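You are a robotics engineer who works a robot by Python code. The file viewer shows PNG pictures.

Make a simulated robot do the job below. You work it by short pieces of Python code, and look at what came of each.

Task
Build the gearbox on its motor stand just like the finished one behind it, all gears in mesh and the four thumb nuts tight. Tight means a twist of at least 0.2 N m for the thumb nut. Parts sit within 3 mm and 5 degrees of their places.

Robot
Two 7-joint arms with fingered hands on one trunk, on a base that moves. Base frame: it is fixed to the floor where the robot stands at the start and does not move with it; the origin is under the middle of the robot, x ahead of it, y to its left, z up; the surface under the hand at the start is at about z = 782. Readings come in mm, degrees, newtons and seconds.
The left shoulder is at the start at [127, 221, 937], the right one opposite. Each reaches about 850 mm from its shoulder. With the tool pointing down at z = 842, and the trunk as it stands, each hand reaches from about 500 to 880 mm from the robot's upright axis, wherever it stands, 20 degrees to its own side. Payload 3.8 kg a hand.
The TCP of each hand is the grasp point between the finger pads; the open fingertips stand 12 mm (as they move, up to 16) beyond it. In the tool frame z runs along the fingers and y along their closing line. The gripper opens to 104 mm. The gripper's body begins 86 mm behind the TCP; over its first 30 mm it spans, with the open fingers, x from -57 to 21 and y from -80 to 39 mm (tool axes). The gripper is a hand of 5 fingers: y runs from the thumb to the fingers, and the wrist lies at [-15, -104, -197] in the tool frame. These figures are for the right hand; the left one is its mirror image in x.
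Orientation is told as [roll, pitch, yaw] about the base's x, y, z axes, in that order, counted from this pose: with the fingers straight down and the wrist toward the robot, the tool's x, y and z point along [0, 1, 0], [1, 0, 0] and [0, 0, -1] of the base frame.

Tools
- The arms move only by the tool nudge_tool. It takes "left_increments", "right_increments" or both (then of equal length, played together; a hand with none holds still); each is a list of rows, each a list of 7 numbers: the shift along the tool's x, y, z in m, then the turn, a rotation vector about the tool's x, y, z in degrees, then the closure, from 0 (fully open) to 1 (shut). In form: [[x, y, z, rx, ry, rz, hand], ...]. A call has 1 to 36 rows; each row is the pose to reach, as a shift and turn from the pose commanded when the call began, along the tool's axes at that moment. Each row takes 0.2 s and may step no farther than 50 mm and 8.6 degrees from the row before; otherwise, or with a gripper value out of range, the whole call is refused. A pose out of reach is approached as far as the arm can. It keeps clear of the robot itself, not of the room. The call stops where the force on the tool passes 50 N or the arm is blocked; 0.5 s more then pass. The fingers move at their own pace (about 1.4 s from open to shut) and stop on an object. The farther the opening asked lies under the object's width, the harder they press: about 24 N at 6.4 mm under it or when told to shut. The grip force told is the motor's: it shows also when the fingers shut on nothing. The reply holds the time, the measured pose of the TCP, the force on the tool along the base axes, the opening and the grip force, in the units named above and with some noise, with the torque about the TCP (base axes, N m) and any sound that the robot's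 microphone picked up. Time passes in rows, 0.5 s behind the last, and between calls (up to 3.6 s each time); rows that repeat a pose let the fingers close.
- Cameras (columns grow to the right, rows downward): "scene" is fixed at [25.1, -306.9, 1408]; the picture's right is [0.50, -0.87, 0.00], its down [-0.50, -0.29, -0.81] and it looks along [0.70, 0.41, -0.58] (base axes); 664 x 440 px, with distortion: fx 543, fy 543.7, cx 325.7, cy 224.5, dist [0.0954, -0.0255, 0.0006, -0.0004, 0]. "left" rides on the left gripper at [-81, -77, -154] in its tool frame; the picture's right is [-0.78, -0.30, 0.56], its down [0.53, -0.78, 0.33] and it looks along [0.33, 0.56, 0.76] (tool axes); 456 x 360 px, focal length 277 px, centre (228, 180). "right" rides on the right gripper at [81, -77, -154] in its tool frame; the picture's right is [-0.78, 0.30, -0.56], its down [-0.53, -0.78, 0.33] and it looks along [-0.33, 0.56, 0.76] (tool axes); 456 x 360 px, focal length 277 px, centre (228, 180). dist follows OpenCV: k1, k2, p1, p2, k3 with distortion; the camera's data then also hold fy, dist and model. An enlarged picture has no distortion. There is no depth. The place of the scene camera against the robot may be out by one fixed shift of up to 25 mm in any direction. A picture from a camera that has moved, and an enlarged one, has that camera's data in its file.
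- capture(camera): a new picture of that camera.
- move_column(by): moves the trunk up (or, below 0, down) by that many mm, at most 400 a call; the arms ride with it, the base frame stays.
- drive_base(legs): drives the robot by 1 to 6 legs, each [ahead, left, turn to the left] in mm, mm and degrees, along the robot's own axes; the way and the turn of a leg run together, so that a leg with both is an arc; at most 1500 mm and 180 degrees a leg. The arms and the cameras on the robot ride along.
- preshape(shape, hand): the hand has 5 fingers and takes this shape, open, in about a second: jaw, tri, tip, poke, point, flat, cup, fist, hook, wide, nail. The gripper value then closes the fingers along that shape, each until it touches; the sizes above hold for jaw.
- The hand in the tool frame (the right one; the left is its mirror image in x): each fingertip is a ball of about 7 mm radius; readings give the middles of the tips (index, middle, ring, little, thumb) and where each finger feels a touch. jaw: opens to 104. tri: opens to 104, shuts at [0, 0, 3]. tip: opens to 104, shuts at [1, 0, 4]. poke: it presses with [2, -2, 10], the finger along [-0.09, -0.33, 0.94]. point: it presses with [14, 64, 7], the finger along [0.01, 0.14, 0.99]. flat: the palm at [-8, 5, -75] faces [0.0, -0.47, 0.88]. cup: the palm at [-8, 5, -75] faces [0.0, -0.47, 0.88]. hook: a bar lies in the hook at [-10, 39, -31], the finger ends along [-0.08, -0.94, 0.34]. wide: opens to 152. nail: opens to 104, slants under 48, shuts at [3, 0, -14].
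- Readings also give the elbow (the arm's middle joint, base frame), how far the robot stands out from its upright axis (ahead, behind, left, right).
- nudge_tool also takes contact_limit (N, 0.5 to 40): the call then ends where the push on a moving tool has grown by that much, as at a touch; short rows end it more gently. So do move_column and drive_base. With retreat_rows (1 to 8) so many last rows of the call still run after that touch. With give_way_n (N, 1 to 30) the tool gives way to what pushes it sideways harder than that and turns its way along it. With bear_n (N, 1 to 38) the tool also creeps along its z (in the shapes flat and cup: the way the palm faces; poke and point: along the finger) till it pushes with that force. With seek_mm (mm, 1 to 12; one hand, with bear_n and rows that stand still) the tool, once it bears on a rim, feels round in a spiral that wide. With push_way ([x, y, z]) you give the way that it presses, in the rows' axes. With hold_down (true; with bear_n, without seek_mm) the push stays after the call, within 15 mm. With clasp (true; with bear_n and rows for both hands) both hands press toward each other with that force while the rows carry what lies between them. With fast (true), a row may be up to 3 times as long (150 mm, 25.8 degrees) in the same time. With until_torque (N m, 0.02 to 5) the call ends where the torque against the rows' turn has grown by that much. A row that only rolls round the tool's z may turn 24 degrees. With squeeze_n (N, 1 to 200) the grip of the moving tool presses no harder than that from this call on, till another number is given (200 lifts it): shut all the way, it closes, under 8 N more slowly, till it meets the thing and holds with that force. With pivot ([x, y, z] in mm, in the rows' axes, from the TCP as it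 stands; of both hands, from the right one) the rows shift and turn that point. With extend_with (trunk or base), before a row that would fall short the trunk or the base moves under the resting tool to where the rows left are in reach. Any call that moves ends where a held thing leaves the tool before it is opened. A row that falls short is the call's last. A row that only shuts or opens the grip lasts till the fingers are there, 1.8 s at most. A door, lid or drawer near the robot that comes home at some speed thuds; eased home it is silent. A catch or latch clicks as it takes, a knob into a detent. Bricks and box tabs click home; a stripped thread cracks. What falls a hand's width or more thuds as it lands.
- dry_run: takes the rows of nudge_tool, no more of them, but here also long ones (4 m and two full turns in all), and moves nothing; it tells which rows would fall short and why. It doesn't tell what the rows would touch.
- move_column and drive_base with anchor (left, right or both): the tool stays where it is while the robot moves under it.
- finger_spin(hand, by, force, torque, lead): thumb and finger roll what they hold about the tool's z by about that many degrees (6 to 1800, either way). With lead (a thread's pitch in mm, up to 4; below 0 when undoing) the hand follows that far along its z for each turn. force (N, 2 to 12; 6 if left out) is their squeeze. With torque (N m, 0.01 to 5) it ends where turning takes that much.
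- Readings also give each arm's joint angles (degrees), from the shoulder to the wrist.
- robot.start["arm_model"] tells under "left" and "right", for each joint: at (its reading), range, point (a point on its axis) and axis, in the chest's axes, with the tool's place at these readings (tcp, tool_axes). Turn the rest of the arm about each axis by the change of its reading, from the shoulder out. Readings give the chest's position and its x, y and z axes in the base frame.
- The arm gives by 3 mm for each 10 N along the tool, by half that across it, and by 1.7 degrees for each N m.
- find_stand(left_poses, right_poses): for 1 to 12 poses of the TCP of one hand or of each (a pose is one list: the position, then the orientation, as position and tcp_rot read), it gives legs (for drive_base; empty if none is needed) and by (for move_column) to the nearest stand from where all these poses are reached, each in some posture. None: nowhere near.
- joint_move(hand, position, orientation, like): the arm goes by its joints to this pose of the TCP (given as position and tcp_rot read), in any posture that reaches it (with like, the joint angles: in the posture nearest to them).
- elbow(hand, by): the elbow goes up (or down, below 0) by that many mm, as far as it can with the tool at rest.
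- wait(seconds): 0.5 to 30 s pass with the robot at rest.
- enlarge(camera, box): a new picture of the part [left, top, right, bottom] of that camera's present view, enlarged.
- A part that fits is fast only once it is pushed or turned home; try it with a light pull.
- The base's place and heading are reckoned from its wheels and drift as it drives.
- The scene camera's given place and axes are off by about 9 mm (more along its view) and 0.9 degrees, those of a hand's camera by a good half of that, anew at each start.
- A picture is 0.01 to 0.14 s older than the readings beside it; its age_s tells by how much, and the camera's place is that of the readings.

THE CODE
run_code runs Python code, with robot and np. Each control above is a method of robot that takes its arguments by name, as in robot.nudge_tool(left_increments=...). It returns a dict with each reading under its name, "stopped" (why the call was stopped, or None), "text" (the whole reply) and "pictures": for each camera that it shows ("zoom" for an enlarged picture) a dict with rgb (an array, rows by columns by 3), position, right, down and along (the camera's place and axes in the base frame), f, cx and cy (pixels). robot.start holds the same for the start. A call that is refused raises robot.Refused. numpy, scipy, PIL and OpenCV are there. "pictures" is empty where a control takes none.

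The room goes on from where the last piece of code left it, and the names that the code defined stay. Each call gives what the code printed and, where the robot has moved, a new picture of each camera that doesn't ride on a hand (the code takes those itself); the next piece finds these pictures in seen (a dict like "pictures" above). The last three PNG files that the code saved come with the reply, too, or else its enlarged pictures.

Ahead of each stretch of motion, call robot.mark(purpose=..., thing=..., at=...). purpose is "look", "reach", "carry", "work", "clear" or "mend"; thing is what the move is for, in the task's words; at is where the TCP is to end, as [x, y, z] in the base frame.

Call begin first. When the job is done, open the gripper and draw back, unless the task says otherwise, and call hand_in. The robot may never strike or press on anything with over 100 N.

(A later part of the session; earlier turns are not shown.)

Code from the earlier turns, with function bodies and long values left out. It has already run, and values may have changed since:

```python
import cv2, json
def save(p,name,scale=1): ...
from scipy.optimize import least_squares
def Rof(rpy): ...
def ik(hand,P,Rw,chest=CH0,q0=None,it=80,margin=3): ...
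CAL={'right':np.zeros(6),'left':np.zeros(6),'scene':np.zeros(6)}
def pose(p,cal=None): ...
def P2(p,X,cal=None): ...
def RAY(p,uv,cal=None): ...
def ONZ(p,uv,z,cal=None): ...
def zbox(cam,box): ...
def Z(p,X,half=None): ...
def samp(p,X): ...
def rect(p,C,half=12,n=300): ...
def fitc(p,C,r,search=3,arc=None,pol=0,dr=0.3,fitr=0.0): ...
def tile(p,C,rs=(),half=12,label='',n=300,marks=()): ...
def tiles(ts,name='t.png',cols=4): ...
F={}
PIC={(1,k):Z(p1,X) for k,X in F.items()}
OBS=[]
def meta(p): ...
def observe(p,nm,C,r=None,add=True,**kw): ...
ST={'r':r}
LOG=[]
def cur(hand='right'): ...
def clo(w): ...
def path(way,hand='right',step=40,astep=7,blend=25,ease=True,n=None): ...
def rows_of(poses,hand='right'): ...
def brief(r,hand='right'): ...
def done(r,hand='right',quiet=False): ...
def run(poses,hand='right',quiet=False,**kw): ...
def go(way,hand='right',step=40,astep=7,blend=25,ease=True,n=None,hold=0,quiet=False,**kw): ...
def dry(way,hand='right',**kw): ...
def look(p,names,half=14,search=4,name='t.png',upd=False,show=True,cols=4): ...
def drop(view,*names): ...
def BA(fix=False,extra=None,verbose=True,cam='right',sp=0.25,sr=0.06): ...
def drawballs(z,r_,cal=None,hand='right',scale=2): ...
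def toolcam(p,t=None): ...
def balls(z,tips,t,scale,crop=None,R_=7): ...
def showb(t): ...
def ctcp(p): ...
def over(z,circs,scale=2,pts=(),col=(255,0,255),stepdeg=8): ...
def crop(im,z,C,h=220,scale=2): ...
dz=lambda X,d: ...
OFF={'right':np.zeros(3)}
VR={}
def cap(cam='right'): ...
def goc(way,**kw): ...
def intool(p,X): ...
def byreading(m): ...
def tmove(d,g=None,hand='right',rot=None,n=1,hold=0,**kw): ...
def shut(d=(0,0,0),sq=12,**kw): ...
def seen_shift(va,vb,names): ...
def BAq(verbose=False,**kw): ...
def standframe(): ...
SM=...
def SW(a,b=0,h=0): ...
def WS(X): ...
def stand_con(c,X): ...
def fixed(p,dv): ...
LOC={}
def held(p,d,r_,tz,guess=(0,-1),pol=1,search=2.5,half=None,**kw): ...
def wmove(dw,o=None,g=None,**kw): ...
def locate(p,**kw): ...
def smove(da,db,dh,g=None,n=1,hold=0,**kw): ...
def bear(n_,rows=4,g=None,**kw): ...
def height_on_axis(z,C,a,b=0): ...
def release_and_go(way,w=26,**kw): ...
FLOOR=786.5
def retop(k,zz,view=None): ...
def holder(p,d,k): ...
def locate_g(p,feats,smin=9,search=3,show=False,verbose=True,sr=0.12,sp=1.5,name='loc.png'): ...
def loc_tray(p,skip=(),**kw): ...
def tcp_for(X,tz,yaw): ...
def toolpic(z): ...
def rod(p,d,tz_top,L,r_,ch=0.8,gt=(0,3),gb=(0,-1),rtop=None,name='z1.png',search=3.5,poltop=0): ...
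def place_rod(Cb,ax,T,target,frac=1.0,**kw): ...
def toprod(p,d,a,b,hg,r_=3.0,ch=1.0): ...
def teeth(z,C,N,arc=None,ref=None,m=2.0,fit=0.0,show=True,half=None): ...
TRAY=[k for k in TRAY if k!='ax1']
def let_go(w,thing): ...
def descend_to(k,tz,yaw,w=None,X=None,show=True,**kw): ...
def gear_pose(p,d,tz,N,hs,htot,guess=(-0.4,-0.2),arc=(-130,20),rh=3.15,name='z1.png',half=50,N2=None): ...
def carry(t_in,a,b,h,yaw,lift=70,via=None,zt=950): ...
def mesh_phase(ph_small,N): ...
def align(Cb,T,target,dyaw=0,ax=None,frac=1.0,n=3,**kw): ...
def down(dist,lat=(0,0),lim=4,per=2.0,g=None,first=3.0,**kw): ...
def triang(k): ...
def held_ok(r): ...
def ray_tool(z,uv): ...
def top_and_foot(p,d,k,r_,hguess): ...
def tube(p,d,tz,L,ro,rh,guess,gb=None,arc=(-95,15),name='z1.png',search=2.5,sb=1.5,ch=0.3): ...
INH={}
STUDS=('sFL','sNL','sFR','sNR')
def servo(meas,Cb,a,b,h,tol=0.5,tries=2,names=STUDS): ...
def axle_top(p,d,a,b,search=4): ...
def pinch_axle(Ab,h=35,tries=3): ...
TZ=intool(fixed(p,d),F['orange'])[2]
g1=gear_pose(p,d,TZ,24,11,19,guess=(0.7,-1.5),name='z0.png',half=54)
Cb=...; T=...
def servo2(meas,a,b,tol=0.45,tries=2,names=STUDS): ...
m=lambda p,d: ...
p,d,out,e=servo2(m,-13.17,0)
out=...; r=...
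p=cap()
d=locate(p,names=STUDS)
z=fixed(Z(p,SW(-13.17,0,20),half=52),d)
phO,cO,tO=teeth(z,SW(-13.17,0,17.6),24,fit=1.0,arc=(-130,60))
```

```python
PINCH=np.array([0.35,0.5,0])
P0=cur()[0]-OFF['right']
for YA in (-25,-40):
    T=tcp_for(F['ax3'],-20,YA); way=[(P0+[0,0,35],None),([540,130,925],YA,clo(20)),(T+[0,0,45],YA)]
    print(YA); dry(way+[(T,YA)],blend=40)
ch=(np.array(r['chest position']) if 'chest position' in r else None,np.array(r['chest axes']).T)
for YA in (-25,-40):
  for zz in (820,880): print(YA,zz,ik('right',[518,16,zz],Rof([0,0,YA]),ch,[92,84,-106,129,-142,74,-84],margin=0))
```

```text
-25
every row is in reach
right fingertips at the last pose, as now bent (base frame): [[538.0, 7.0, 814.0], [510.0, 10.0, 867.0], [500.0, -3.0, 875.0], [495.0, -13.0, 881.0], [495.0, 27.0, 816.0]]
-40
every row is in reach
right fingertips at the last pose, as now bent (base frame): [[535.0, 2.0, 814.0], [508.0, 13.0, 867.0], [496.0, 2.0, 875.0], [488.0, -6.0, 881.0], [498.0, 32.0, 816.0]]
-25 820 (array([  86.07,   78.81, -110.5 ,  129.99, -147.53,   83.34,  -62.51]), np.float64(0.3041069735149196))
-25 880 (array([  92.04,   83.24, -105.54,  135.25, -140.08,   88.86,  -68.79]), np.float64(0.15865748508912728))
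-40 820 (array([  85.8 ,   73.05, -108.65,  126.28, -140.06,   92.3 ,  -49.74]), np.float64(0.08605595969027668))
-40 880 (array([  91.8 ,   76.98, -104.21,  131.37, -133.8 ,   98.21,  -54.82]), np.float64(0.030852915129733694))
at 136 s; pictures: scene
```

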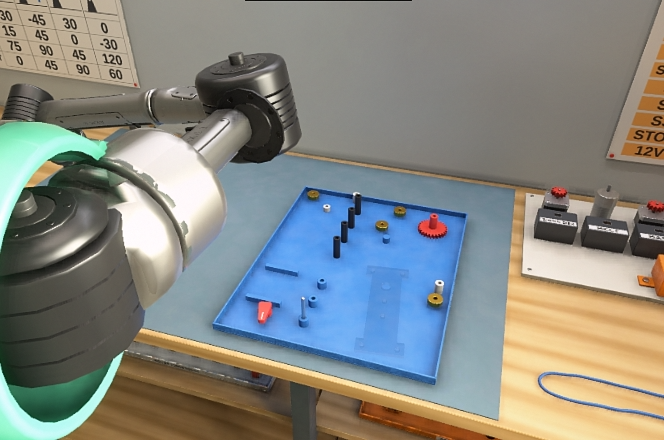

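```python
YA=-25; T=tcp_for(F['ax3'],-20,YA)
robot.mark(purpose="reach",thing="third axle",at=T.tolist())
r=goc([(P0+[0,0,35],None),([540,130,925],YA,clo(20)),(T+[0,0,45],YA)],blend=40)
p=cap(); d=loc_tray(p,skip=['red']); print(intool(fixed(p,d),F['ax3'])); save(p,'R.png',2)
OBS[:]=[o_ for o_ in OBS if not(o_[0]=='ax3' and o_[1]['view']==p['view'])]
z=fixed(Z(p,F['ax3']-[0,0,45]),d); Cb,rb,s=fitc(z,np.r_[F['ax3'][:2],FLOOR],8.05,search=1.5,arc=(-80,80)); print('foot',Cb,s)
PIC['ptr2']=fixed(Z(p,[495,85,800],half=50),d)
p,d,t=descend_to('ax3',-20,YA)
```

```text
t 138.9 P [516.5, 15.0, 863.5] rot [0.1, 0.4, -24.7] F [0.5, 0.3, -0.6] M [0.0, 0.0, 0.02] w 21.1 g 0.1 stop None ["right joints allow a turn about the tool's z of: [270.0, -70.0]"] {"right joints allow a turn about the tool's z of": [270.0, -70.0]}
locate [ 0.03 -0.06  0.   -0.72  1.68 -1.23] {'sl3': 0.04, 'sl4': 0.05, 'spT2': 0.01, 'ax3': 0.0}
[ 0.16  0.67 24.27]
foot [517.8   17.06 786.5 ] 8.960244
t 140.4 P [515.5, 14.1, 820.0] rot [-0.2, 0.0, -24.9] F [0.0, -0.1, 0.6] M [0.03, -0.01, -0.01] w 21.1 g 0.1 stop None ["right joints allow a turn about the tool's z of: [270.0, -70.0]"] {"right joints allow a turn about the tool's z of": [270.0, -70.0]}
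locate [-0.02  0.03 -0.03 -0.19  1.17  0.25] {'sl4': 0.01, 'spT2': 0.01}
ax3 in tool [  0.14   0.99 -19.4 ]
at 140 s; pictures: scene, R.png, z1.png
```

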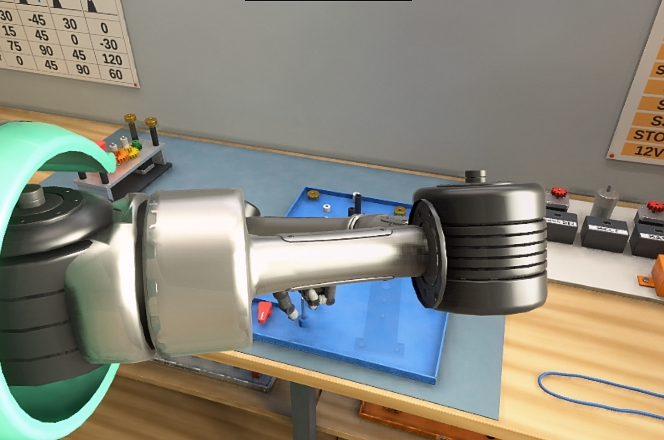

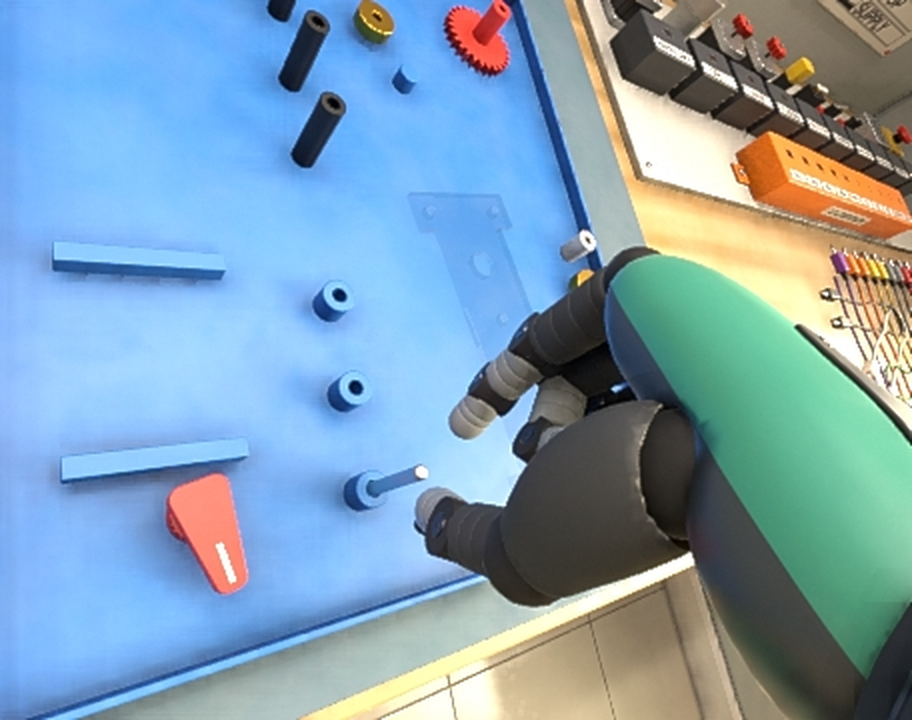

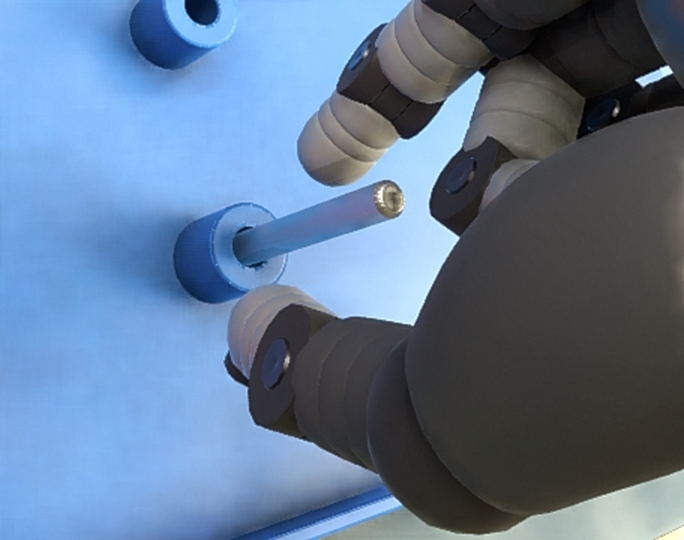

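```python
z=fixed(Z(p,F['ax3']),d); Ct,_,s=fitc(z,F['ax3']-[0,0,1],3.0,search=1.5,arc=(80,280))
z2=fixed(Z(p,F['ax3']-[0,0,50]),d); Cb,rb,s2=fitc(z2,np.r_[F['ax3'][:2],FLOOR],8.05,search=1.5,arc=(-80,80))
q=fixed(p,d); print(Ct,Cb,intool(q,Ct),intool(q,Cb)); tiles([tile(z,Ct,[3],half=8),tile(z2,Cb,[8.05],half=12)],'z1.png')
```

```text
[518.47  16.22 839.5 ] [518.05  16.98 786.5 ] [  0.03   1.61 -18.4 ] [ 0.95  1.2  34.6 ]
at 140 s; pictures: z1.png
```

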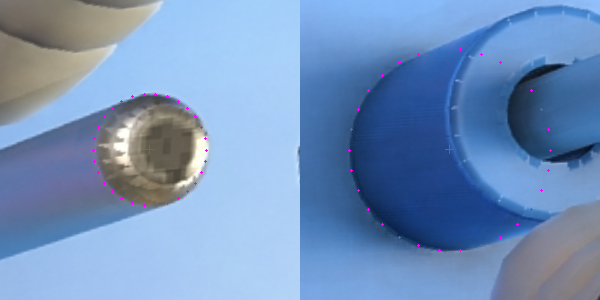

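```python
r=shut(sq=9); print(r['right_fingertips']); TZ=-19.7
tt=r.get('right_touch')
if held_ok(r) and abs((tt[0][0]+tt[4][0])/2-0.7)<2.0:
    TRAY.remove('ax3')
    robot.mark(purpose="carry",thing="third axle into the last hole",at=SW(-49.17,0,25).tolist())
    P0=cur()[0]-OFF['right']; Tn=SW(-49.17,0,62)-Rof([0,0,17.5])@np.array([0.5,-0.5,TZ+54])
    r=goc([(P0+[0,0,60],None),([540,150,945],-5),(Tn+[0,0,3],17.5)],blend=35)
    p=cap(); d=locate(p,names=STUDS+('h3',),show=True)
    Ct,Cb,ax,T=rod(p,d,TZ,54,3.0,ch=1.0,gt=(0.5,3),gb=(0.5,-1),search=3.5)
save(zbox('right',[170,190,290,300]),'z2.png',1.5)
```

```text
t 141.9 P [516.0, 14.0, 819.5] rot [-0.2, 0.0, -24.9] F [1.5, -0.4, 0.1] M [-0.02, 0.0, 0.0] w 0.0 g 9.4 stop None ["right joints allow a turn about the tool's z of: [270.0, -70.0]"] {'right_mean force': [0.5, 0.11, 0.38], 'right_touch': [[1.1, 2.6, 4.7], None, None, None, [-0.2, -4.4, 2.6]], "right joints allow a turn about the tool's z of": [270.0, -70.0]}
[[0.7, 6.4, 5.3], [-8.8, -4.3, -52.0], [-25.4, -7.0, -60.3], [-35.5, -8.3, -65.7], [-0.8, -9.0, 3.7]]
t 145.0 P [503.7, 349.8, 944.1] rot [0.0, 0.0, 17.5] F [-0.5, 0.2, -0.3] M [-0.03, 0.01, -0.02] w 0.0 g 9.5 stop None ["right joints allow a turn about the tool's z of: [130.0, -60.0]"] {'right_touch': [[0.1, 2.0, 4.6], None, None, None, [1.2, -4.2, 2.8]], "right joints allow a turn about the tool's z of": [130.0, -60.0]}
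locate [0.03 0.08 0.06 1.1  0.33 0.01] {'sFL': 0.01, 'sFR': 0.08, 'sNR': 0.04, 'h3': 0.02}
tool top [  0.65   0.71 -18.69] bottom [ 0.17 -2.62 33.31] | stand top [-48.66   2.39 118.34] bottom [-49.24  -1.2   66.37] lean(a,b) deg [0.64 3.95]
at 145 s; pictures: scene, loc.png, z1.png, z2.png
```

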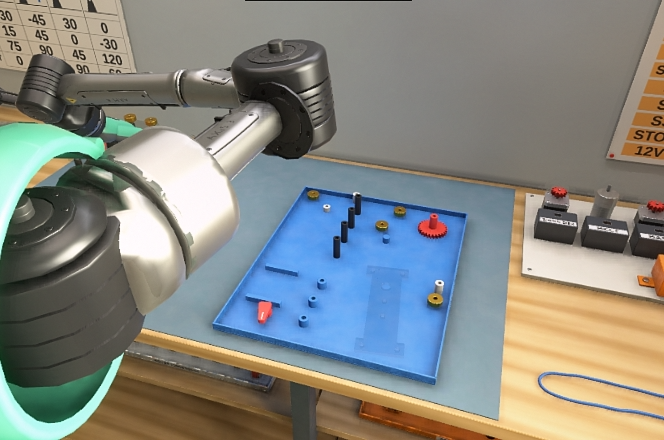

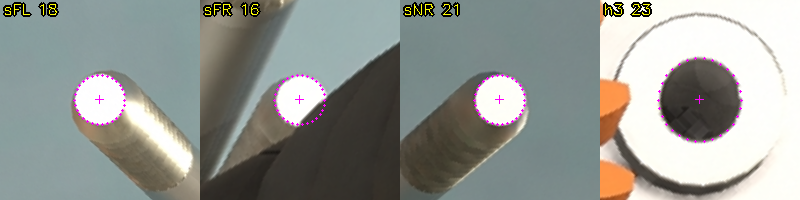

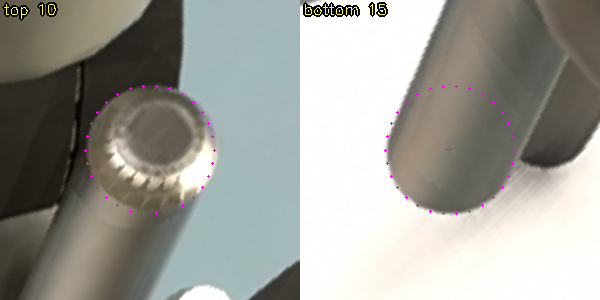

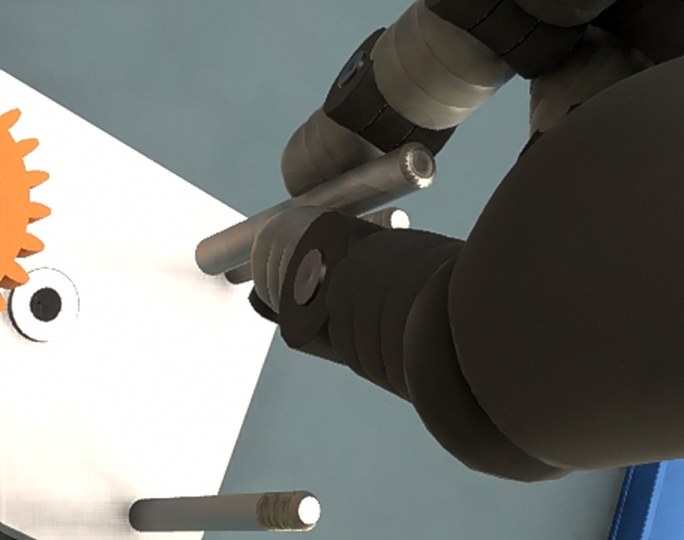

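```python
FEAT={k:dict(X=SM[k],r=2.0,pol=-1,arc=None,smin=10) for k in STUDS}
FEAT['a1']=dict(X=(20.83,0,44.4),r=3.0,pol=0,arc=(80,280),smin=9)
FEAT['a2']=dict(X=(-13.17,0,44.4),r=3.0,pol=0,arc=(80,280),smin=9)
FEAT['pin']=dict(X=(52.83,0,18.0),r=2.62,pol=1,arc=None,smin=10)
for k in STUDS: FEAT[k+'b']=dict(X=SM[k][:2]+(-1.7,),r=3.0,pol=0,arc=(-80,80),smin=11)
def locate(p,names=None,search=2.5,show=False,verbose=True,skip=()):
    obs=[];ts=[]
    for k,f_ in FEAT.items():
        if k in skip: continue
        X=SW(*f_['X']); uv=P2(p,X)
        if not(10<uv[0]<446 and 10<uv[1]<350): continue
        z=Z(p,X); C,rr,s=fitc(z,X,f_['r'],search=search,pol=f_['pol'],arc=f_['arc'])
        ts.append(tile(z,C,[rr],half=max(8,rr+3),label='%s %.0f'%(k,s),n=160))
        if s>=f_['smin']: obs.append((k,X,meta(z),P2(z,C),0.07 if f_['arc'] is None else 0.15))
    def res(d,det=False):
        e=[]
        for k,X,m,uv,sg in obs: e+=list((P2(m,X,CAL[p['cam']]+d)-uv)/m['f']*np.linalg.norm(X-m['position'])/(1 if det else sg))
        if det: return np.array(e).reshape(-1,2)
        return np.r_[e,d[:3]/0.12,d[3:]/1.5]
    d=least_squares(res,np.zeros(6),loss='soft_l1',f_scale=2).x
    d=least_squares(res,d,loss='cauchy',f_scale=2).x
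    if verbose: print('locate',d,{o[0]:round(float(np.linalg.norm(e)),2) for o,e in zip(obs,res(d,True))} if obs else 'NONE')
    if show and ts: tiles(ts,'loc.png',8)
    LOC[p['view']]=d
    if p['cam']=='right': OFF['right']=np.array(ST['r']['right_position'])-ctcp(fixed(p,d))[0]
    return d
d=locate(p); Ct,Cb,ax,T=rod(p,d,TZ,54,3.0,ch=1.0,gt=(0.65,0.7),gb=(0.2,-2.6),search=0.75)
r=place_rod(Cb,ax,T,SW(-49.17,0,3.0),step=25)
p=cap(); d=locate(p,show=True)
Ct,Cb,ax,T=rod(p,d,TZ,54,3.0,ch=1.0,gt=(0.65,0.9),gb=(0.2,-2.6),search=0.75)
save(zbox('right',[170,180,300,300]),'z2.png',1.5)
```

```text
locate [0.05 0.07 0.06 1.12 0.41 0.07] {'sFL': 0.04, 'sFR': 0.08, 'sNR': 0.0, 'a1': 1.09, 'a2': 1.01, 'sFLb': 0.01, 'sNRb': 0.1}
tool top [  0.66   0.73 -18.7 ] bottom [ 0.17 -2.59 33.3 ] | stand top [-48.68   2.44 118.29] bottom [-49.26  -1.13  66.3 ] lean(a,b) deg [0.64 3.93]
t 146.3 P [502.7, 347.5, 881.4] rot [0.7, -3.7, 17.6] F [-0.3, 0.3, -0.4] M [-0.01, -0.01, 0.01] w 0.0 g 9.6 stop None ["right joints allow a turn about the tool's z of: [290.0, -60.0]"] {'right_touch': [[1.3, 1.9, 3.9], None, None, None, [1.4, -3.9, 2.8]], "right joints allow a turn about the tool's z of": [290.0, -60.0]}
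locate [ 0.07  0.05 -0.02  0.87 -0.16 -0.17] {'sFL': 0.03, 'sNR': 0.04, 'a1': 0.15, 'a2': 0.09, 'sFLb': 0.14, 'sNRb': 0.1}
tool top [  0.41   0.76 -18.71] bottom [ 0.11 -2.79 33.29] | stand top [-50.28  -0.57  55.06] bottom [-50.04  -0.91   2.95] lean(a,b) deg [-0.26  0.38]
at 146 s; pictures: scene, loc.png, z1.png, z2.png
```

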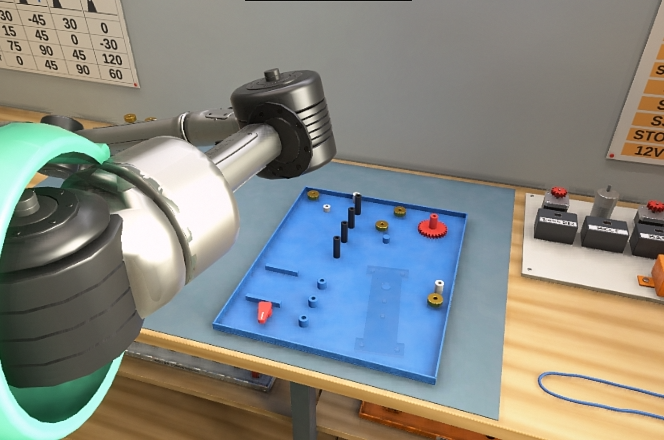

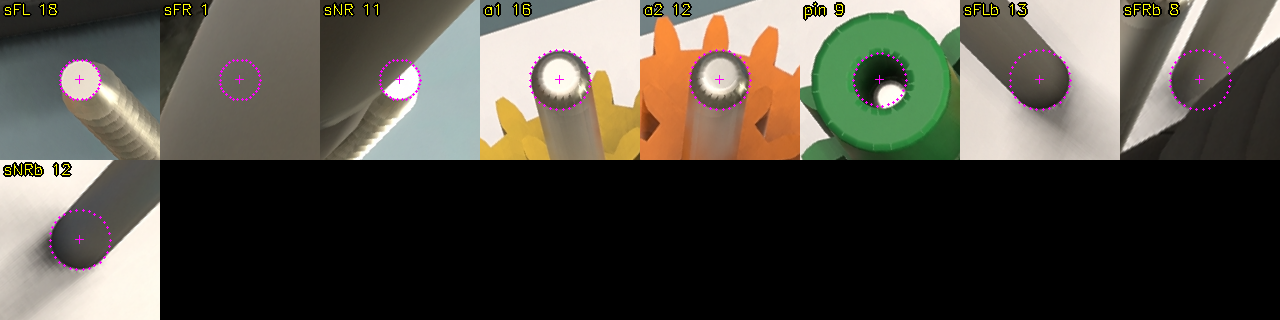

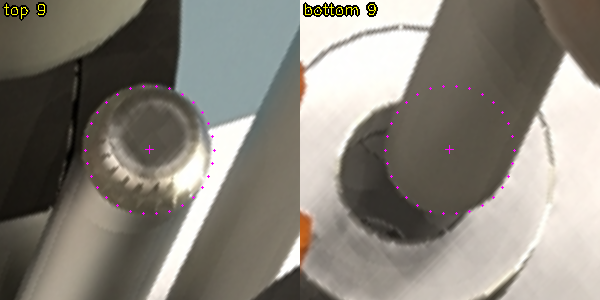

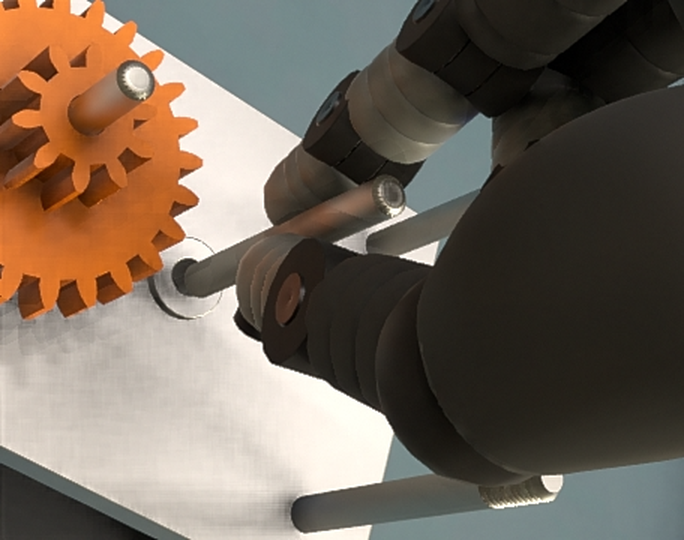

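```python
r=down(16,(0.8,0.8),lim=4,per=1.5)
p=cap(); d=locate(p); q=fixed(p,d); print('tcp',WS(ctcp(q)[0])); A3,t3=axle_top(p,d,-49.17,0,search=2)
save(zbox('right',[170,180,300,300]),'z2.png',1.5)
```

```text
t 149.4 P [503.0, 349.8, 869.0] rot [0.6, -3.7, 17.6] F [-0.4, -0.1, 1.4] M [-0.03, 0.01, -0.01] w 0.0 g 9.0 stop stopped in row 13 (right hand): the force on the tool changed by as much as was asked; the commanded pose now lies on the row's line, as far along as the tool got ["right joints allow a turn about the tool's z of: [290.0, -60.0]", 'heard: snap', "stopped in row 13 (right hand): the force on the tool changed by as much as was asked; the commanded pose now lies on the row's line, as far along as the tool got"] {'right_touch': [[1.0, 2.1, 3.4], None, None, None, [-0.3, -3.6, 3.3]], "right joints allow a turn about the tool's z of": [290.0, -60.0]}
locate [ 0.06 -0.01 -0.04  0.42 -0.57  0.64] {'sFL': 0.04, 'sNR': 0.08, 'a1': 0.21, 'a2': 0.25, 'sFLb': 0.15, 'sFRb': 0.06, 'sNRb': 0.16}
tcp [-49.66   1.11  24.01]
axle top [-49.02   0.03  44.4 ] 10.6
at 149 s; pictures: scene, z2.png
```

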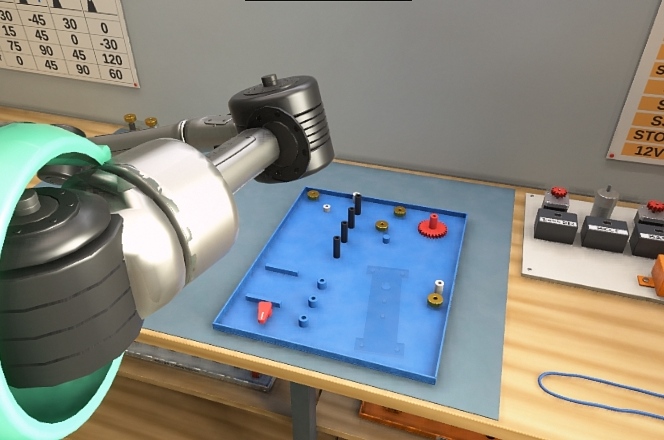

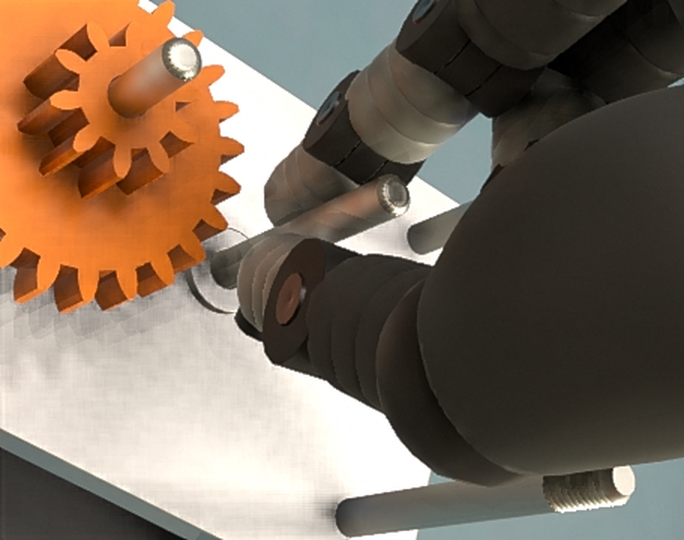

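```python
let_go(20,"third axle")
FEAT['a3']=dict(X=(-49.17,0,44.4),r=3.0,pol=0,arc=(80,280),smin=9)
YA=-30; PINCH=np.array([0.5,-1.0,0]); T=tcp_for(F['spT2'],0.5,YA)
robot.mark(purpose="reach",thing="tall spacer",at=T.tolist())
P0=cur()[0]-OFF['right']; way=[(P0+[0,0,70],None),([630,60,930],-5,clo(23)),(T+[0,0,60],YA),(T+[0,0,28],YA)]
dry(way+[(T,YA)],blend=40)
r=goc(way,blend=40)
p=cap(); d=loc_tray(p); q=fixed(p,d); print(intool(q,F['spT2']),intool(q,F['nutD'])); save(p,'R.png',2)
z=fixed(zbox('right',[150,190,290,310]),d); im=tile(z,np.r_[F['spT2'][:2],799.],half=45,n=720,label='z 799'); 
Rt=Rof([0,0,YA])
for s_ in(1,-1):
    c_=F['spT2']+Rt@np.array([0,s_*18.5,0]); cv2.circle(im,(int(359.5-(c_[1]-F['spT2'][1])*8),int(359.5-(c_[0]-F['spT2'][0])*8)),int(6*8),(255,0,255),1)
save(im,'z1.png')
```

```text
t 150.9 P [501.3, 350.0, 868.6] rot [0.6, -3.8, 17.6] F [-2.8, 1.5, 1.2] M [-0.04, -0.11, -0.03] w 19.1 g 0.0 stop None ["right joints allow a turn about the tool's z of: [290.0, -60.0]"] {'right_mean force': [-0.39, 0.08, 0.85], 'right_touch': [None, None, [-34.7, 26.7, -29.7], None, None], "right joints allow a turn about the tool's z of": [290.0, -60.0]}
every row is in reach
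right fingertips at the last pose, as now bent (base frame): [[707.0, -150.0, 802.0], [684.0, -146.0, 857.0], [672.0, -158.0, 864.0], [666.0, -169.0, 870.0], [676.0, -132.0, 803.0]]
t 155.0 P [690.5, -142.7, 831.6] rot [0.0, -0.1, -30.4] F [-0.3, 0.1, 0.0] M [-0.02, -0.01, 0.0] w 19.7 g 0.1 stop None ["right joints allow a turn about the tool's z of: [110.0, -40.0]"] {"right joints allow a turn about the tool's z of": [110.0, -40.0]}
locate [ 0.   -0.01 -0.1   0.2   2.03 -1.64] {'nutD': 0.07, 'spT2': 0.21, 'red': 0.03}
[ 1.82 -1.62 27.04] [-17.2  -25.91  33.76]
at 155 s; pictures: scene, R.png, z1.png
```

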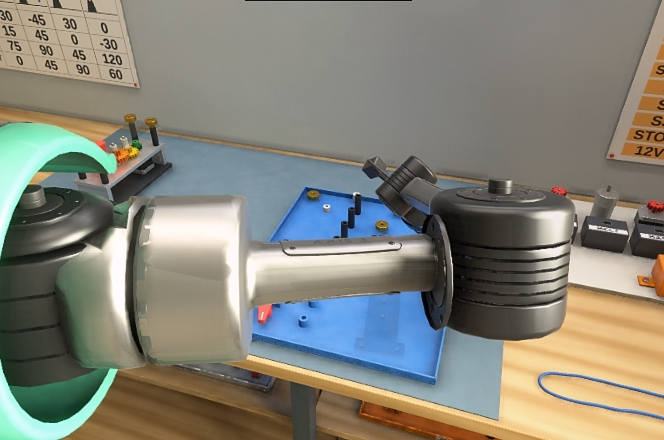

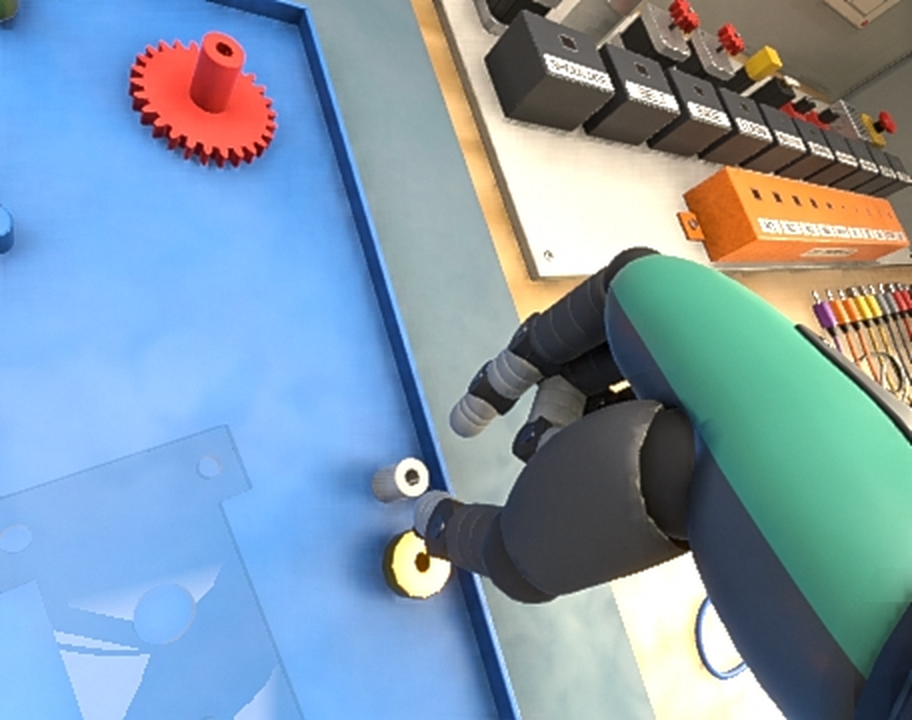

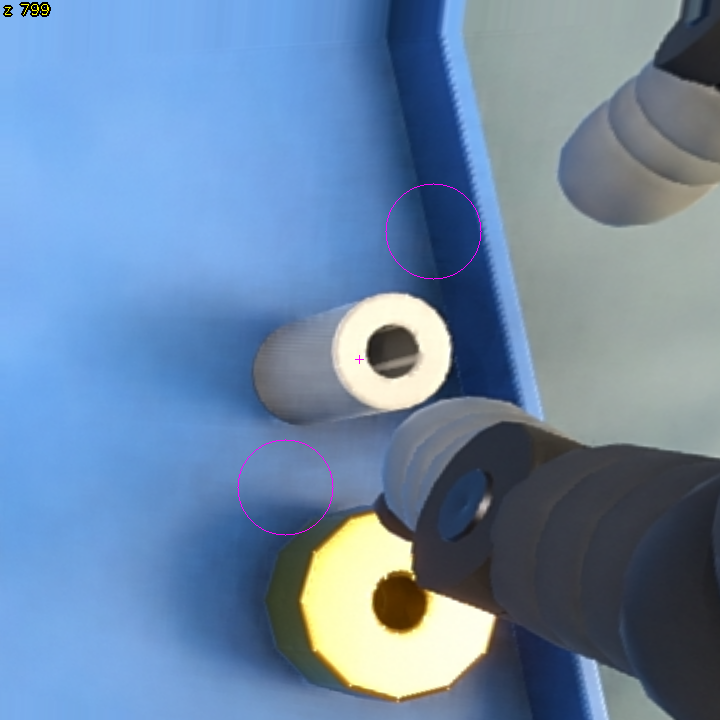

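```python
YA=-27; PINCH=np.array([0.5,-0.6,0])
p,d,t=descend_to('spT2',0.3,YA,contact_limit=2.5); print(r['right_fingertips'])
```

```text
t 157.1 P [690.2, -141.3, 808.9] rot [0.0, 0.1, -26.9] F [0.8, -0.7, 0.3] M [0.01, 0.0, 0.01] w 20.1 g 0.0 stop stopped in row 4 (right hand): the force on the tool changed by as much as was asked; the commanded pose now lies on the row's line, as far along as the tool got ["right joints allow a turn about the tool's z of: [100.0, -40.0]", "stopped in row 4 (right hand): the force on the tool changed by as much as was asked; the commanded pose now lies on the row's line, as far along as the tool got"] {"right joints allow a turn about the tool's z of": [100.0, -40.0]}
locate [-0.02  0.01 -0.    0.54  1.29 -0.19] {'spT2': 0.01}
spT2 in tool [1.77 0.16 1.86]
[[0.5, 18.6, 3.9], [-9.6, -4.5, -47.1], [-25.1, -7.2, -55.4], [-36.4, -8.0, -62.1], [0.1, -18.2, 2.9]]
at 157 s; pictures: scene, z1.png
```

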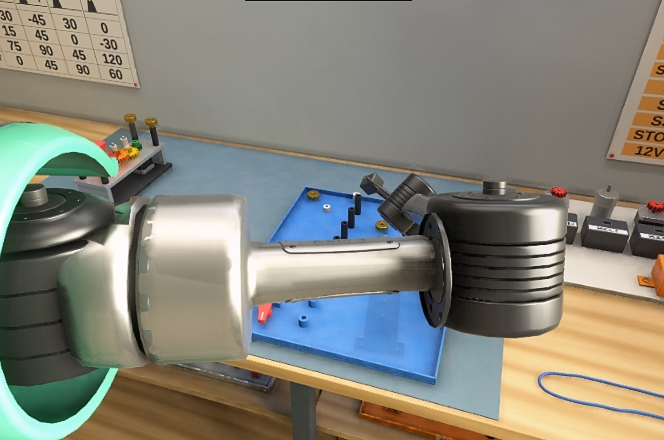

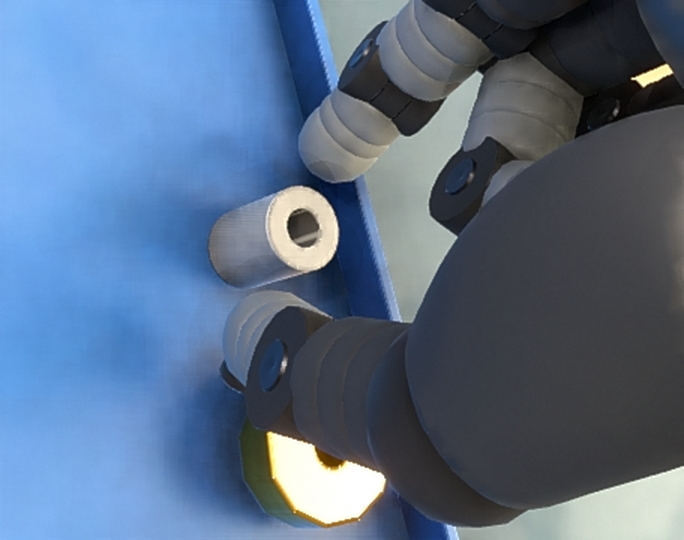

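```python
r=tmove((1.3,0.5,1.2))
p=cap(); d=loc_tray(p); t=intool(fixed(p,d),F['spT2']); print(t)
z=fixed(Z(p,F['nutD']),d); Cn,_,s=fitc(z,F['nutD'],11.8,search=2.5,arc=(-30,150)); print('nut',Cn-F['nutD'],s); tn=tile(z,Cn,[11.8],half=16)
if abs(t[0]-0.5)<0.9:
    r=shut(sq=3); TZ=t[2]
    p=cap(); d=LOC[p['view']-1]; Ct,Cb,ax,T=tube(p,d,TZ,19.5,7,3.2,(0.5,-1))
save(zbox('right',[170,180,300,300]),'z2.png',1.5); save(tn,'z3.png')
```

```text
t 157.6 P [691.5, -140.2, 806.4] rot [0.0, 0.1, -26.9] F [0.6, 0.5, 0.0] M [-0.01, 0.01, -0.01] w 20.1 g 0.0 stop None ["right joints allow a turn about the tool's z of: [100.0, -40.0]"] {"right joints allow a turn about the tool's z of": [100.0, -40.0]}
locate [ 0.03  0.02  0.01  0.97 -1.3   1.  ] {'nutD': 2.46, 'spT2': 3.62}
[-1.82 -3.74  1.61]
nut [ 0.35 -2.8   0.  ] 13.354862
at 158 s; pictures: scene, z2.png, z3.png
```

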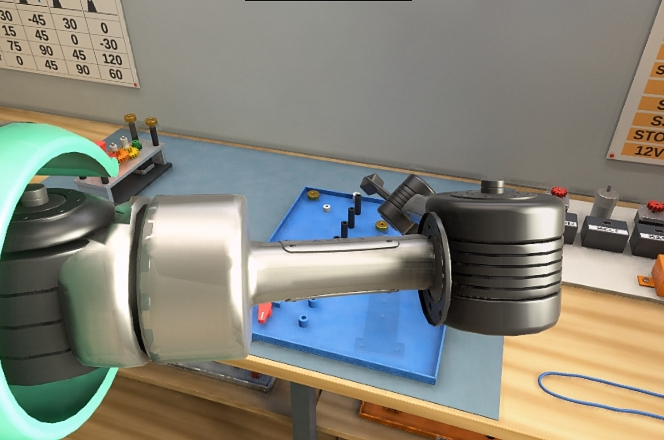

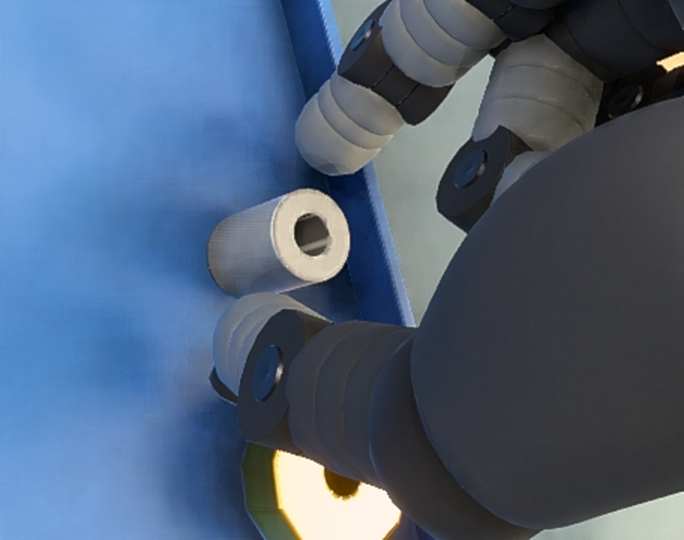

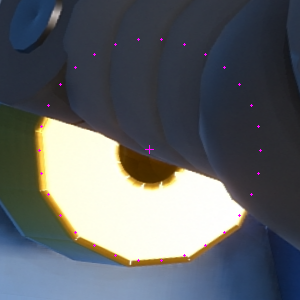

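```python
d=loc_tray(p,skip=['nutD']); t=intool(fixed(p,d),F['spT2']); print(t)
z=fixed(Z(p,F['nutD']),d); Cn,_,s=fitc(z,F['nutD'],11.8,search=2.5,arc=(-30,150)); print('nut',Cn-F['nutD'],s)
if abs(t[0]-0.5)<1.0:
    r=shut(sq=3); TZ=t[2]
    p=cap(); Ct,Cb,ax,T=tube(p,d,TZ,19.5,7,3.2,(0.5,-1))
save(zbox('right',[170,180,300,300]),'z2.png',1.5)
```

```text
locate [-0.03  0.02 -0.    1.01  1.81 -0.25] {'spT2': 0.01}
[-0.47 -0.47  1.5 ]
nut [-2.8 -2.3  0. ] 10.155585
t 158.7 P [691.4, -140.1, 806.4] rot [0.0, 0.1, -26.9] F [0.1, 0.3, 0.5] M [-0.02, 0.01, -0.01] w 10.3 g 2.7 stop None ["right joints allow a turn about the tool's z of: [100.0, -40.0]"] {'right_mean force': [0.11, -0.12, 0.07], 'right_touch': [[0.1, 5.6, 3.8], None, None, None, [0.9, -6.8, 2.7]], "right joints allow a turn about the tool's z of": [100.0, -40.0]}
tool top [-1.01  0.24  1.49] bottom [-0.54  0.49 20.7 ] | stand top [-573.04   31.61  -39.5 ] bottom [-572.77   32.03  -58.71] lean [-0.79 -1.22]
at 159 s; pictures: scene, z1.png, z2.png
```

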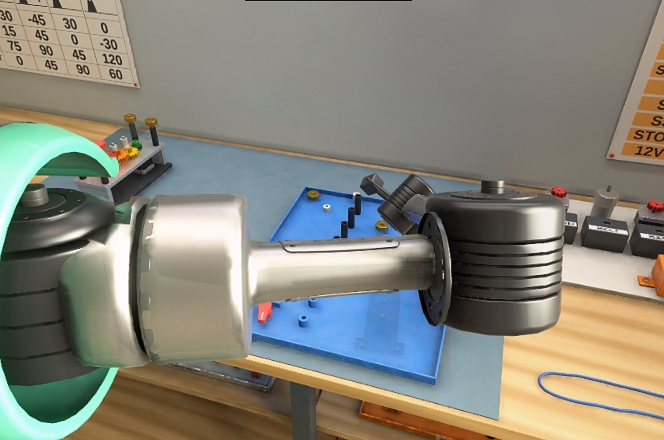

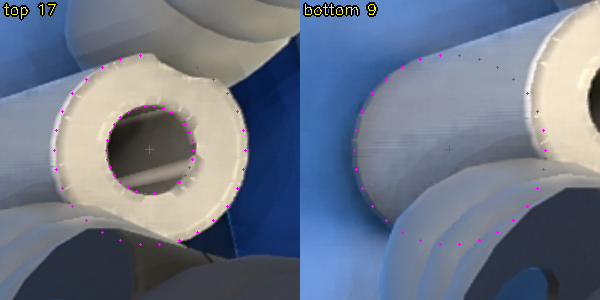

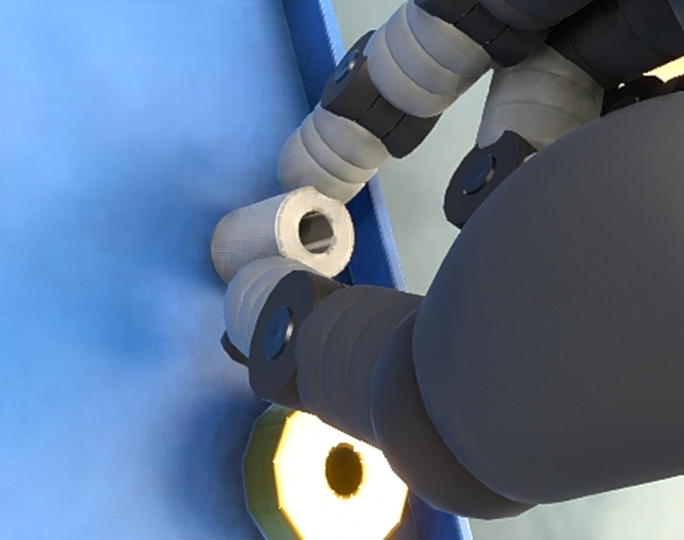

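```python
d0=d.copy()
z=Z(p,F['nutD']); zf_=fixed(z,d0); Cn,rr,s=fitc(zf_,F['nutD'],3.3,search=3,pol=1); print('nut seen',Cn-F['nutD'],s)
o_=pose(zf_)[1]
a=np.linalg.norm((F['nutD']-F['spT2'])[:2]); b=np.linalg.norm((Cn-F['spT2'])[:2]); print(a,b,'cam',o_)
def res(x):
    dd=np.r_[d0[:3],d0[3:]+x]; return np.r_[(P2(z,F['nutD'],CAL['right']+dd)-P2(zf_,Cn)),(P2(z,F['spT2'],CAL['right']+dd)-P2(zf_,F['spT2']))]
s_=least_squares(res,np.zeros(3)); d1=np.r_[d0[:3],d0[3:]+s_.x]; print(d1,s_.fun,intool(fixed(p,d1),F['spT2']))
for L_ in LOG[-5:]: print(L_['right_position'])
print([(v,(VR[v][0]-ctcp(fixed(VR[v][2],LOC[v]))[0]).round(1).tolist()) for v in sorted(LOC) if v in VR and VR[v][0][1]<200])
```

```text
nut seen [-3.26 -2.36  0.  ] 15.259206
30.871347643056566 34.49282998523474 cam [658.46 -30.18 962.24]
[-0.03  0.02 -0.    0.1   5.24 17.91] [-8.53  0.63  8.68 -0.64] [  6.61  -7.48 -14.05]
[501.3, 350.0, 868.6]
[690.5, -142.7, 831.6]
[690.2, -141.3, 808.9]
[691.5, -140.2, 806.4]
[691.4, -140.1, 806.4]
[(16, [-1.5, -2.1, -0.7]), (17, [-1.7, -2.2, -0.5]), (23, [0.2, -4.2, -1.8]), (24, [-0.9, -3.3, -2.2]), (25, [-1.2, -3.5, -2.0]), (41, [-1.2, -2.5, -0.1]), (42, [-0.8, -2.8, -0.4]), (43, [-0.9, -2.7, -0.4]), (48, [-0.1, -2.4, 0.2]), (49, [-0.9, -2.1, -0.5]), (50, [-1.2, -3.4, -0.4]), (64, [-1.3, -3.4, -0.5]), (65, [-0.8, -3.3, -1.3]), (66, [-1.0, -3.3, -1.2]), (71, [-1.0, -1.6, -1.3]), (72, [-1.3, -2.7, -1.1]), (78, [-0.8, -2.7, -1.7]), (79, [0.4, -2.1, 0.8]), (80, [0.1, -2.8, -1.3])]
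at 159 s; pictures: 918_zoom.png
```

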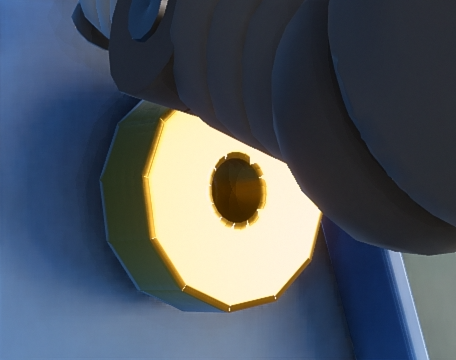

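```python
F['nutD']=Cn.copy(); TZ=1.0; TRAY.remove('spT2')
robot.mark(purpose="carry",thing="tall spacer onto the third axle",at=SW(-49,0,61).tolist())
r=carry([-0.7,0,TZ+19.5],-49.17,0,45.4+12,17.5,lift=90,zt=940)
p=cap(); d=locate(p,show=True)
Ct,Cb,ax,T=tube(p,d,TZ,19.5,7,3.2,(-0.7,0),sb=2); save(zbox('right',[160,190,290,310]),'z2.png',1.5)
```

```text
t 163.2 P [502.2, 348.1, 922.9] rot [-0.1, -0.1, 17.4] F [-0.6, -1.0, 0.0] M [-0.01, -0.01, 0.04] w 9.8 g 3.0 stop None ["right joints allow a turn about the tool's z of: [130.0, -60.0]"] {'right_touch': [[0.5, 5.6, 3.9], None, None, None, [1.0, -7.3, 2.7]], "right joints allow a turn about the tool's z of": [130.0, -60.0]}
locate [0.08 0.03 0.05 0.84 0.54 1.49] {'sFL': 0.0, 'sFR': 0.01, 'sNR': 0.02, 'a1': 0.12, 'a2': 0.1, 'sFLb': 0.05, 'sNRb': 0.06, 'a3': 0.19}
tool top [-0.79  0.08  1.  ] bottom [-0.24  0.37 20.2 ] | stand top [-50.93  -0.19  77.25] bottom [-50.42   0.1   58.05] lean [-1.51 -0.85]
at 163 s; pictures: scene, loc.png, z1.png, z2.png
```

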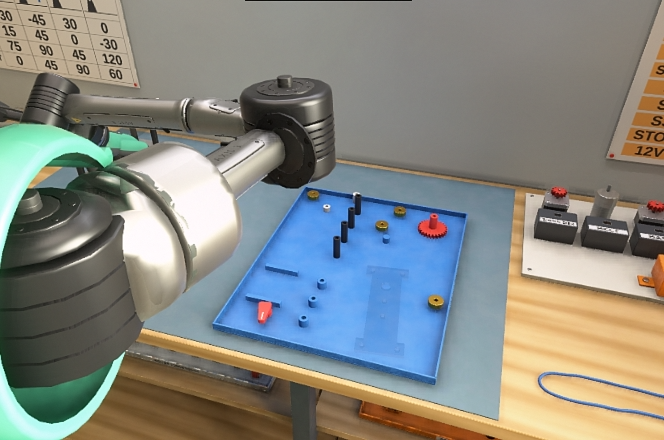

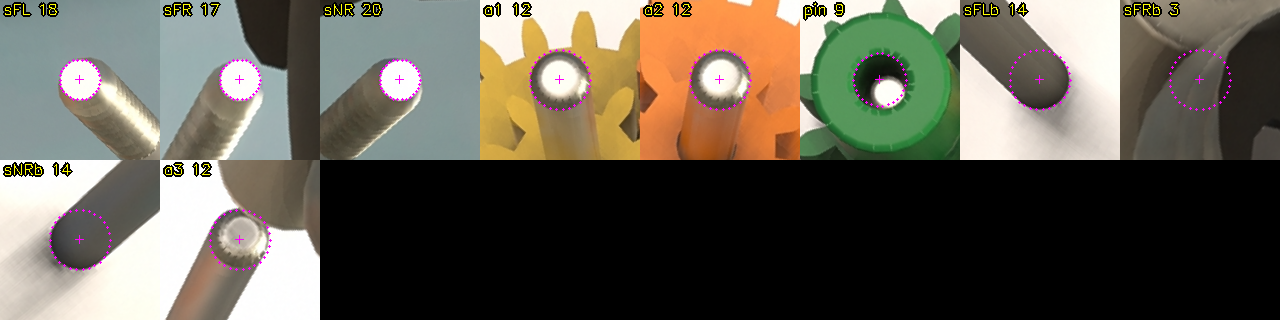

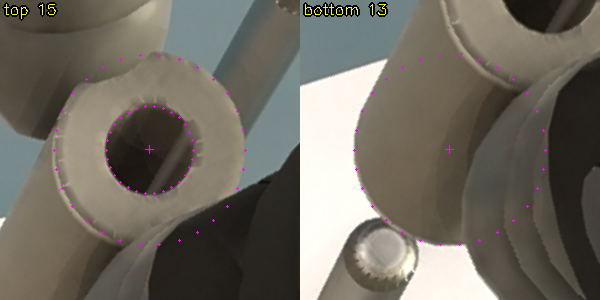

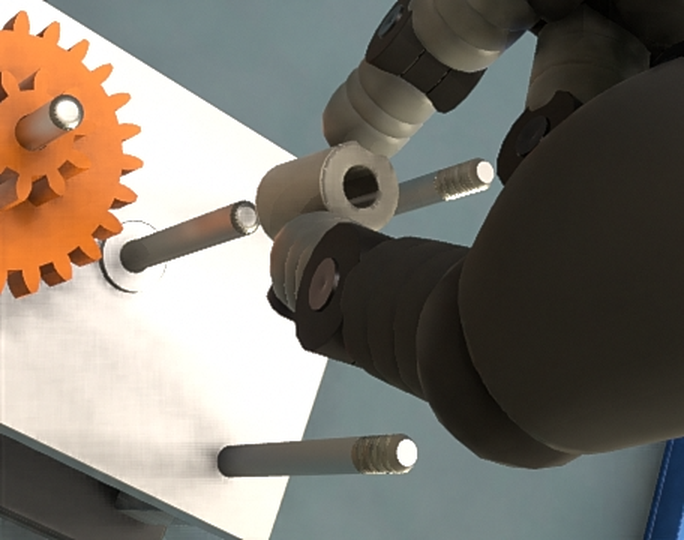

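```python
def start_on(m,Cb,a,b,htop,depth=5.5,tol=0.45,lim=2,gap=2.3):
    e=np.array([a,b,htop+gap])-WS(Cb); smove(e[0],e[1],e[2],n=3 if abs(e[2])>5 else 1)
    p,d,out,e=servo2(m,a,b,tol=tol)
    if np.linalg.norm(e[:2])>0.8: return False,p,d,out
    r=down(WS(out[1])[2]-(htop-depth),(0,0),lim=lim,per=1.2 if depth<10 else 2.5,first=6)
    p=cap(); d=locate(p); out=m(p,d)
    return (r['stopped'] is None and 'pop' not in r['text']),p,d,out
m=lambda p,d: tube(p,d,TZ,19.5,7,3.2,INH['top'][:2],gb=INH['bot'][:2],search=1,sb=0.75)
ok,p,d,out=start_on(m,Cb,-49.17,0,45.4,depth=6)
save(zbox('right',[160,190,290,310]),'z2.png',1.5); print(ok)
```

```text
t 164.2 P [500.3, 350.1, 913.6] rot [0.0, -0.2, 17.6] F [0.5, 0.7, 0.1] M [0.01, 0.01, 0.02] w 9.8 g 3.3 stop None ["right joints allow a turn about the tool's z of: [130.0, -60.0]"] {'right_touch': [[-0.1, 5.9, 3.9], None, None, None, [0.8, -6.8, 3.4]], "right joints allow a turn about the tool's z of": [130.0, -60.0]}
locate [0.05 0.05 0.06 0.55 1.26 0.55] {'sFL': 0.03, 'sNR': 0.03, 'a1': 0.07, 'a2': 0.14, 'sFLb': 0.06, 'sNRb': 0.05}
tool top [-0.8   0.05  1.  ] bottom [-0.3   0.76 20.2 ] | stand top [-48.69  -0.87  67.93] bottom [-48.21  -0.14  48.73] lean [-1.4  -2.15]
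t 164.5 P [501.8, 349.5, 912.4] rot [-0.1, -0.2, 17.4] F [0.0, -0.2, 0.1] M [0.03, 0.0, 0.02] w 9.8 g 3.0 stop None ["right joints allow a turn about the tool's z of: [130.0, -60.0]"] {'right_touch': [[0.1, 6.3, 4.4], None, None, None, [1.3, -6.7, 2.4]], "right joints allow a turn about the tool's z of": [130.0, -60.0]}
locate [ 0.06  0.02 -0.02  1.66  0.04 -0.24] {'sFL': 0.02, 'sNR': 0.0, 'a1': 0.05, 'a2': 0.09, 'sFLb': 0.04, 'sNRb': 0.06}
tool top [-0.79  0.08  1.  ] bottom [-0.33  0.77 20.2 ] | stand top [-49.69  -0.2   67.45] bottom [-49.24   0.51  48.25] lean [-1.32 -2.07]
t 164.8 P [501.7, 349.4, 912.3] rot [-0.1, -0.2, 17.4] F [-0.5, 0.9, -0.8] M [0.0, 0.01, -0.03] w 9.8 g 3.3 stop None ["right joints allow a turn about the tool's z of: [130.0, -60.0]"] {'right_touch': [[-1.3, 6.1, 4.4], None, None, None, [0.5, -6.8, 2.8]], "right joints allow a turn about the tool's z of": [130.0, -60.0]}
locate [ 0.08  0.04  0.    1.63  0.16 -0.34] {'sFL': 0.02, 'sNR': 0.02, 'a1': 0.09, 'a2': 0.09, 'sFLb': 0.03, 'sNRb': 0.06}
tool top [-0.76  0.06  1.  ] bottom [-0.3   0.76 20.2 ] | stand top [-49.65  -0.37  67.43] bottom [-49.2    0.34  48.23] lean [-1.31 -2.1 ]
left [  0.02  -0.35 -47.93]
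t 166.6 P [501.4, 350.2, 905.0] rot [-0.1, -0.2, 17.4] F [-0.5, 0.3, 0.3] M [-0.02, -0.01, 0.02] w 9.8 g 3.6 stop None ["right joints allow a turn about the tool's z of: [130.0, -60.0]"] {'right_touch': [[0.1, 5.1, 4.0], None, None, None, [0.9, -6.7, 4.0]], "right joints allow a turn about the tool's z of": [130.0, -60.0]}
locate [ 0.05  0.03 -0.02  1.32  0.73  0.13] {'sFL': 0.01, 'a1': 0.05, 'a2': 0.05, 'sFLb': 0.03, 'sNRb': 0.05}
tool top [-0.79  0.08  1.  ] bottom [-0.33  0.77 20.2 ] | stand top [-50.15  -0.34  60.13] bottom [-49.7    0.36  40.93] lean [-1.31 -2.05]
True
at 167 s; pictures: scene, z1.png, z2.png
```

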